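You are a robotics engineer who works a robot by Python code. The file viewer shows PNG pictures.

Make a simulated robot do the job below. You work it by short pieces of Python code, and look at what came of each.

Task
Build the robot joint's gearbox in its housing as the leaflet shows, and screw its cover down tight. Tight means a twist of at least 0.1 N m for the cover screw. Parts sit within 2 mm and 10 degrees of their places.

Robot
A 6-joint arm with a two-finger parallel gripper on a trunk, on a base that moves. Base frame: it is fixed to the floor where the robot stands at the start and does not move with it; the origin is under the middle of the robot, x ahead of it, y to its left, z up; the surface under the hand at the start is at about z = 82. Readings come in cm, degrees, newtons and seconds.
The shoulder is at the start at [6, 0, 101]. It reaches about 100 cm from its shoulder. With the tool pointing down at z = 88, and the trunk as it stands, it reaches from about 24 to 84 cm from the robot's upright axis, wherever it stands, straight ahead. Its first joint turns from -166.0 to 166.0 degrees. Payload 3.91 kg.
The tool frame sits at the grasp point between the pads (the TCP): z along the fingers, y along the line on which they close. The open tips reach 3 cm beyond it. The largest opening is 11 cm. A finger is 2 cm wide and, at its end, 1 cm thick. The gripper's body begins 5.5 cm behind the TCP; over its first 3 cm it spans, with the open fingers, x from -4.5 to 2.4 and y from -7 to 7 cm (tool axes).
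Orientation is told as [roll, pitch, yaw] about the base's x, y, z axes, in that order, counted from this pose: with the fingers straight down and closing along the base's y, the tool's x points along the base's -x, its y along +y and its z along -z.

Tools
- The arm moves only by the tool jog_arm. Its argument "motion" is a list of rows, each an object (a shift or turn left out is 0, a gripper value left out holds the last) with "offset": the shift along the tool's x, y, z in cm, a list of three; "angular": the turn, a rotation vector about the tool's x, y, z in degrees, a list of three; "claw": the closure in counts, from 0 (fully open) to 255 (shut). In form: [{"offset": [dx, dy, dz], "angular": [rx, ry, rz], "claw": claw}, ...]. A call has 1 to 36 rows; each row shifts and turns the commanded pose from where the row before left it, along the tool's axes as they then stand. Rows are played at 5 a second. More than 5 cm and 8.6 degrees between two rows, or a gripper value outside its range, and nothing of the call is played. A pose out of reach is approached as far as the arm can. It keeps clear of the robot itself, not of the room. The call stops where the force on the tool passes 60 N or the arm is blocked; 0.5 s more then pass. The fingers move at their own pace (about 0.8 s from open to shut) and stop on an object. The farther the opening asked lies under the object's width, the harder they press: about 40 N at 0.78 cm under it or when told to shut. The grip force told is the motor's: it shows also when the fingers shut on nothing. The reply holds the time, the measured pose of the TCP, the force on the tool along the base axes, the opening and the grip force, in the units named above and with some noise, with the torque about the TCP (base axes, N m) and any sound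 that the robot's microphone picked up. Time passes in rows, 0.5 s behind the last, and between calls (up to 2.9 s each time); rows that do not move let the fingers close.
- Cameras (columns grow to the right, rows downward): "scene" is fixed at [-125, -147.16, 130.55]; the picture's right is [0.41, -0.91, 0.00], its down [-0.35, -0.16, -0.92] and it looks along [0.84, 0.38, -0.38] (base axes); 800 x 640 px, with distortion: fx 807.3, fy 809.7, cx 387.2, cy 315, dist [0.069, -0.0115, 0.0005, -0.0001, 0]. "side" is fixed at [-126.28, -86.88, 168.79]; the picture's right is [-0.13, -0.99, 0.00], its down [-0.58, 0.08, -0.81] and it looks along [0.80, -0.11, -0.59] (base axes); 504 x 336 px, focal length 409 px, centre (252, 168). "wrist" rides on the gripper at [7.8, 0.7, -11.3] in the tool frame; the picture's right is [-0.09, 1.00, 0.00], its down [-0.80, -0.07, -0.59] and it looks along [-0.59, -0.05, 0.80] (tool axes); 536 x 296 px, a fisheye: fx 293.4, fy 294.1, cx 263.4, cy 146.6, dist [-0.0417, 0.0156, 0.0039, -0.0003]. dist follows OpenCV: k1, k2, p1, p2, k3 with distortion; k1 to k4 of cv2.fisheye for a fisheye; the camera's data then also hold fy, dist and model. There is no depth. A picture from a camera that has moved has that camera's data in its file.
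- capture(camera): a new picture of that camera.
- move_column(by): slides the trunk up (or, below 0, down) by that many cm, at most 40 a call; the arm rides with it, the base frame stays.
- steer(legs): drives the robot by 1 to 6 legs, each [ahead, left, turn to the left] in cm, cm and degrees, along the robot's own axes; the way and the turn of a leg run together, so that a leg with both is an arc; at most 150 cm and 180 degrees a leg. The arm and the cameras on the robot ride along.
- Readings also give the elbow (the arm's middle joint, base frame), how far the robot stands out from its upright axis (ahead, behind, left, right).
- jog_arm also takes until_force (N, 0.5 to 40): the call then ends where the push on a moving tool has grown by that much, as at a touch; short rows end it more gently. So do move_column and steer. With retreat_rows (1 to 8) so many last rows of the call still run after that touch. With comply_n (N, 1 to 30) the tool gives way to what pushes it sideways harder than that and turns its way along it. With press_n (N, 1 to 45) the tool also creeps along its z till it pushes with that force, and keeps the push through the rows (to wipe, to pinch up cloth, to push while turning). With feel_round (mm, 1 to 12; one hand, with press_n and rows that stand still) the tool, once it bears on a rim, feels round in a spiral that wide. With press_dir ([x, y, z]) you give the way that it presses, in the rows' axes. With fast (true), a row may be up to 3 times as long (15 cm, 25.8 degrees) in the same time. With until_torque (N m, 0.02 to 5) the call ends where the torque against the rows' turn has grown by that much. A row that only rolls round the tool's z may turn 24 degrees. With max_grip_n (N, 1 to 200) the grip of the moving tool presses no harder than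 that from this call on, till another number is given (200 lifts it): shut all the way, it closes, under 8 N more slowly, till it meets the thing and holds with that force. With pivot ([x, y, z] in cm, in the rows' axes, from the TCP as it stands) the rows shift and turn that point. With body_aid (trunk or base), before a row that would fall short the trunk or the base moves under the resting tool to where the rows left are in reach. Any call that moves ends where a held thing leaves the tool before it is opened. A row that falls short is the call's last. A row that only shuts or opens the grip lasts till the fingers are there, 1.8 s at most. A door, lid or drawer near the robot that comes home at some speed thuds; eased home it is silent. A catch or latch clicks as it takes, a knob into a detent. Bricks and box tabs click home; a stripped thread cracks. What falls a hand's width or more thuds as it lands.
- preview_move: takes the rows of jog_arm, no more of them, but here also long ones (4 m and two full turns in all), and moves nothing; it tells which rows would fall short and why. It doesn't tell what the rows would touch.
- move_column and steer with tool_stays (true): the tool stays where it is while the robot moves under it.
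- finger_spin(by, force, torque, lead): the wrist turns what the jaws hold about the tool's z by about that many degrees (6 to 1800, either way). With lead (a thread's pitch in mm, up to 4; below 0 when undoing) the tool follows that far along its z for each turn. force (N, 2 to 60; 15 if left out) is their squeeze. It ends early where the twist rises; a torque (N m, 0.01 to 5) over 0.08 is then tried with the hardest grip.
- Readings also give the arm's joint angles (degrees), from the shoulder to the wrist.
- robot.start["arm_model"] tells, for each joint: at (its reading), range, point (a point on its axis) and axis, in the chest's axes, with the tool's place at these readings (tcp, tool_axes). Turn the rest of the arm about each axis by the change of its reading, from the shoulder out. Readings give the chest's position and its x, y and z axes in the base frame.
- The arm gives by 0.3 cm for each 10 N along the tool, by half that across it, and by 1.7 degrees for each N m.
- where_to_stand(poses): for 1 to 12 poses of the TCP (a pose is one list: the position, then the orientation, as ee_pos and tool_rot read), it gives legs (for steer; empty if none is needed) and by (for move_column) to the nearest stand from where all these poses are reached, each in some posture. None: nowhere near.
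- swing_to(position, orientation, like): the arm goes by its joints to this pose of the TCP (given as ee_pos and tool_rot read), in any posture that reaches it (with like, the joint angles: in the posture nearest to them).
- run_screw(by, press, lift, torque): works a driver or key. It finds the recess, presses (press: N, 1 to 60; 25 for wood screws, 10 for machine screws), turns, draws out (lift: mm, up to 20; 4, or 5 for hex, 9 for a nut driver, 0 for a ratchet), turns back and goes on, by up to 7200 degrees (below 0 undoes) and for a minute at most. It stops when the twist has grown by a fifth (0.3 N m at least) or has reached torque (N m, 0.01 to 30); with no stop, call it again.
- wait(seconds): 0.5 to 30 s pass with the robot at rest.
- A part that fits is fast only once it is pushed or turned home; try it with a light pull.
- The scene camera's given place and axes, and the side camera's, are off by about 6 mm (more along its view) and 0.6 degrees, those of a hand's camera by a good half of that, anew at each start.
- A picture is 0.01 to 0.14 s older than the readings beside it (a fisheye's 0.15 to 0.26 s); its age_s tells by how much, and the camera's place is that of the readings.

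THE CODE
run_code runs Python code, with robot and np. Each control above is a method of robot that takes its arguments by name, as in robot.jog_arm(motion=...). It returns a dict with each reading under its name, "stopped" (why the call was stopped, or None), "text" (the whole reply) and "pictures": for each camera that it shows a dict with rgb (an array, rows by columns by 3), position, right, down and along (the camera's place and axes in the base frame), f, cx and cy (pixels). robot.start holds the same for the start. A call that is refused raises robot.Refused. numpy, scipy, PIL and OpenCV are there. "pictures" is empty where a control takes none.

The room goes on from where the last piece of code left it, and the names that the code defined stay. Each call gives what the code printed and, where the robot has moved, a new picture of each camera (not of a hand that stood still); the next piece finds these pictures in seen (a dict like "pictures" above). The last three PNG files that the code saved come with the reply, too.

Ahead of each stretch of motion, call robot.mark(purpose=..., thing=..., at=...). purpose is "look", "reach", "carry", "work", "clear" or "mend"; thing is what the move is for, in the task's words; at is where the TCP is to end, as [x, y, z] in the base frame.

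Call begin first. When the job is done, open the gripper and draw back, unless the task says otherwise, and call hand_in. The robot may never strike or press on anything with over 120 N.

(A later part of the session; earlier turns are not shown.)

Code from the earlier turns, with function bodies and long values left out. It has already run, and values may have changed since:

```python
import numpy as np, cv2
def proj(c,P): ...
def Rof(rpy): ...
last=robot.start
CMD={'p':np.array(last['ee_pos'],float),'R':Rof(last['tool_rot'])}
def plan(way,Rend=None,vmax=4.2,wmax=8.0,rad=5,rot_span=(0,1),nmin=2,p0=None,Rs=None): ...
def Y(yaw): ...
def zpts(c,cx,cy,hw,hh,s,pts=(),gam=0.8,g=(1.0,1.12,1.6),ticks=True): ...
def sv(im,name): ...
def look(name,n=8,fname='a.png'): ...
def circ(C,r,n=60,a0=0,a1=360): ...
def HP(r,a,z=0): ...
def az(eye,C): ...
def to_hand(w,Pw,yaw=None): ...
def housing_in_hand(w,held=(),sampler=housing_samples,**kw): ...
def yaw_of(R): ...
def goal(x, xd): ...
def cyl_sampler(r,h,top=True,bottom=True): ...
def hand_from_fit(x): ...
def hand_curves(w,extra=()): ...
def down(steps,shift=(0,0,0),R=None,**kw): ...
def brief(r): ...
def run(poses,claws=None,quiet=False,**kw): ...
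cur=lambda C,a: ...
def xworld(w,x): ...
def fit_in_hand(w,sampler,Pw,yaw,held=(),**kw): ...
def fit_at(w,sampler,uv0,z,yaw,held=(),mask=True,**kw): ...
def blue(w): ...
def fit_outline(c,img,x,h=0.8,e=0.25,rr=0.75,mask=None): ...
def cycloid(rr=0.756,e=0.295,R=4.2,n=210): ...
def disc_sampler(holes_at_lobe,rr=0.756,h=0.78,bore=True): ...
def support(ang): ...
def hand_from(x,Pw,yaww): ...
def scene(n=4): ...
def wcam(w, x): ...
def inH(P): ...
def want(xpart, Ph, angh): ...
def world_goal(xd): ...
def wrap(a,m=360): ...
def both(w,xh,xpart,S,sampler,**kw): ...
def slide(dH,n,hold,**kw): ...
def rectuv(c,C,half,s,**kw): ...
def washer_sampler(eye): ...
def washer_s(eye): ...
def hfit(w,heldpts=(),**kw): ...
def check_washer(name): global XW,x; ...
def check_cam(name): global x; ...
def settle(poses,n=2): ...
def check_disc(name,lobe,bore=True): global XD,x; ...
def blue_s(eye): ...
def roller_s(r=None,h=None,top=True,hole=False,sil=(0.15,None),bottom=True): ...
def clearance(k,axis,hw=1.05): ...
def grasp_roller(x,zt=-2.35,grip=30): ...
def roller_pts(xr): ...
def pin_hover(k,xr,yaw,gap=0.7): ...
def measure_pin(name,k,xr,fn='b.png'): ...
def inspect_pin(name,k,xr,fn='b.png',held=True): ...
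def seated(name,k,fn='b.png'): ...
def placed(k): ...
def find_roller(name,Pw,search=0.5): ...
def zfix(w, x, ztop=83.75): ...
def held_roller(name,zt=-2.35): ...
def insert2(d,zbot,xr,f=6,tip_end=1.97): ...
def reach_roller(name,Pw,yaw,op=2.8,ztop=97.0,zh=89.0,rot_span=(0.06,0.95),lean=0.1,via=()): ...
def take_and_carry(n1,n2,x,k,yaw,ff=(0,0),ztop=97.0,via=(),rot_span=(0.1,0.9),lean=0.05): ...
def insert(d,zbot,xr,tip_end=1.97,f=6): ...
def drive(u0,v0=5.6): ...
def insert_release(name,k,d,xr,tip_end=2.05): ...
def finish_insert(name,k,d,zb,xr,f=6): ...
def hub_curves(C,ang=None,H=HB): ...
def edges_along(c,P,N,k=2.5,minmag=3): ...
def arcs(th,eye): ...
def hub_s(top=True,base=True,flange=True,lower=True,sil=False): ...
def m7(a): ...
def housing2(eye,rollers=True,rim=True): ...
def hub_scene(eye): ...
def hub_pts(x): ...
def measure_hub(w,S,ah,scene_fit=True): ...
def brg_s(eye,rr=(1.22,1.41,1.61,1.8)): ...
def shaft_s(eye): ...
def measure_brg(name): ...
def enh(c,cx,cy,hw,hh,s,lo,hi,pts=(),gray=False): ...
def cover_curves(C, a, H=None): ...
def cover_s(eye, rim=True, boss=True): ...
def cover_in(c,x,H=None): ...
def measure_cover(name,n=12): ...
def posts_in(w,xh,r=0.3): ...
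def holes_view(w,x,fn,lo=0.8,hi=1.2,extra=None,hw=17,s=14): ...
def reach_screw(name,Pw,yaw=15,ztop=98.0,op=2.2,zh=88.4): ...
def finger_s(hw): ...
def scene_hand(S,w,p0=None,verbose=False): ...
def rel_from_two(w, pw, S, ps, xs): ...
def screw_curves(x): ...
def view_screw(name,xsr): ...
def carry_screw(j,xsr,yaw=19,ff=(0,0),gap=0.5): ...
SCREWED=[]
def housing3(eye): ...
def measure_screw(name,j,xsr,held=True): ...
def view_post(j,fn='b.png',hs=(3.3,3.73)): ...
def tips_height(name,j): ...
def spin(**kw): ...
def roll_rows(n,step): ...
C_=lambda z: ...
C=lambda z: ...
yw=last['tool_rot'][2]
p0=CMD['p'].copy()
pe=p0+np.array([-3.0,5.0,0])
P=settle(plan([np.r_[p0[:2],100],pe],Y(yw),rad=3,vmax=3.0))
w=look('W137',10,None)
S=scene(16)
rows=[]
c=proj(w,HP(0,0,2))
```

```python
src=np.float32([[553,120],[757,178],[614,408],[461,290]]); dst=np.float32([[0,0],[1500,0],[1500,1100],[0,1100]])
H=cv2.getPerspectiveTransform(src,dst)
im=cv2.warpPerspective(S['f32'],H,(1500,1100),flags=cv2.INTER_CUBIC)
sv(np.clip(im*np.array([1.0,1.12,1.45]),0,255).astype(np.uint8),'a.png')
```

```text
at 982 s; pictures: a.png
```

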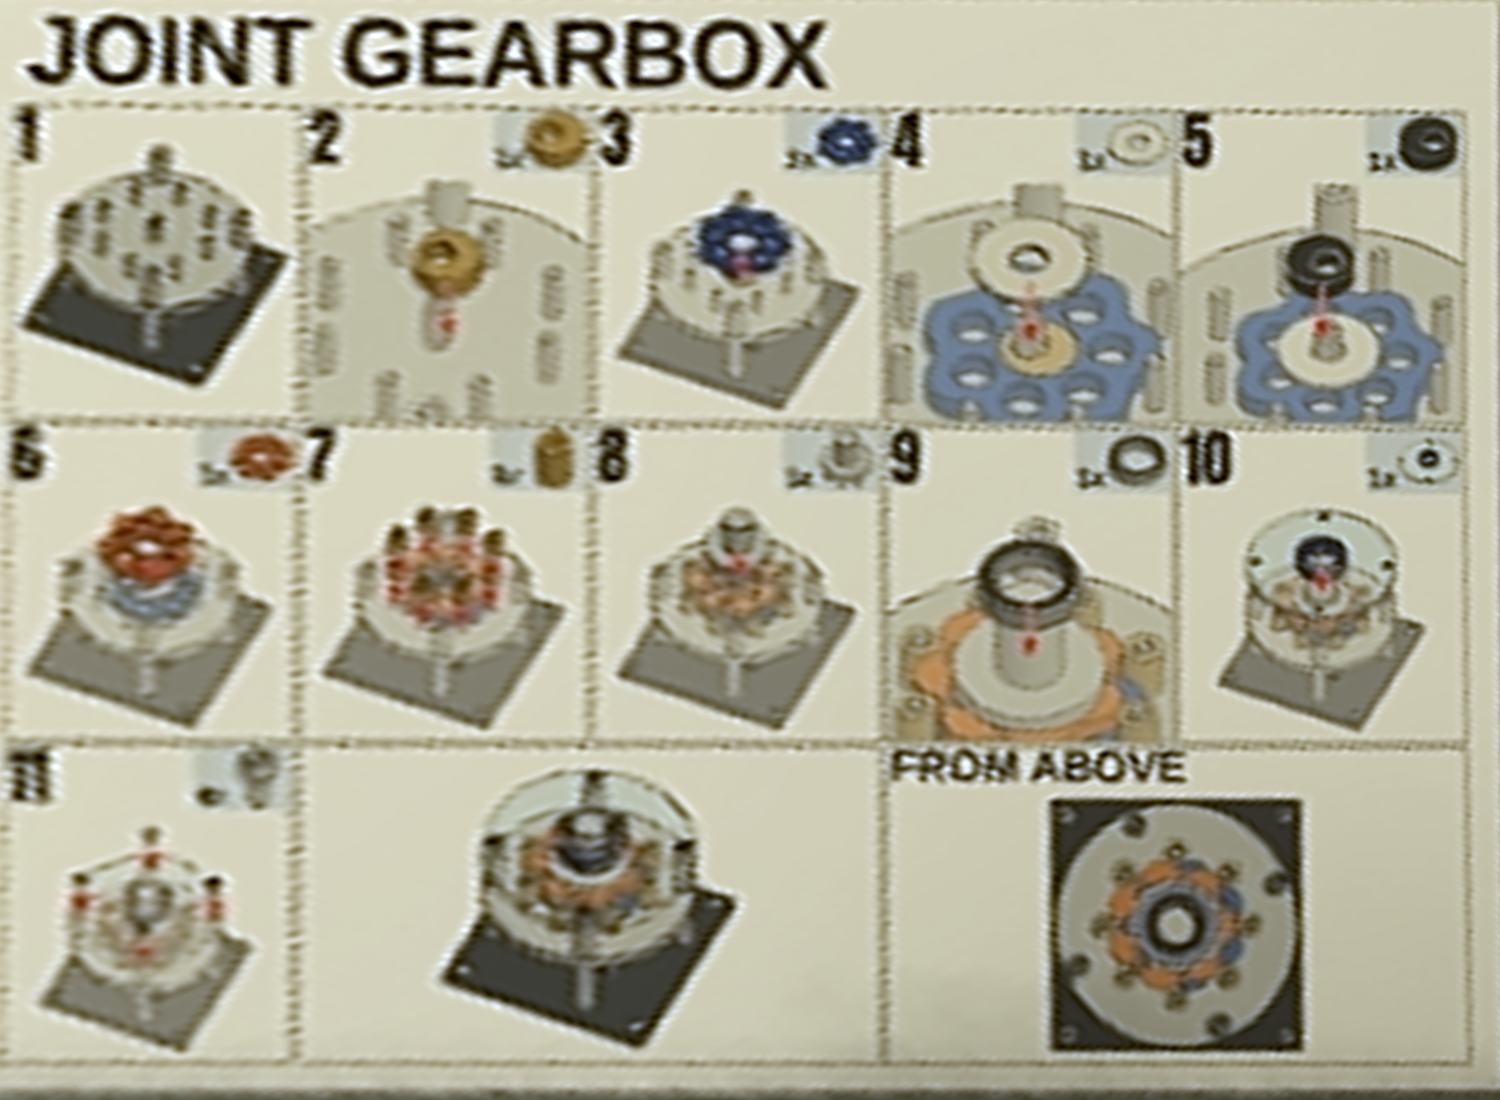

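Request:
hand_in()

```text
Handed in.
```

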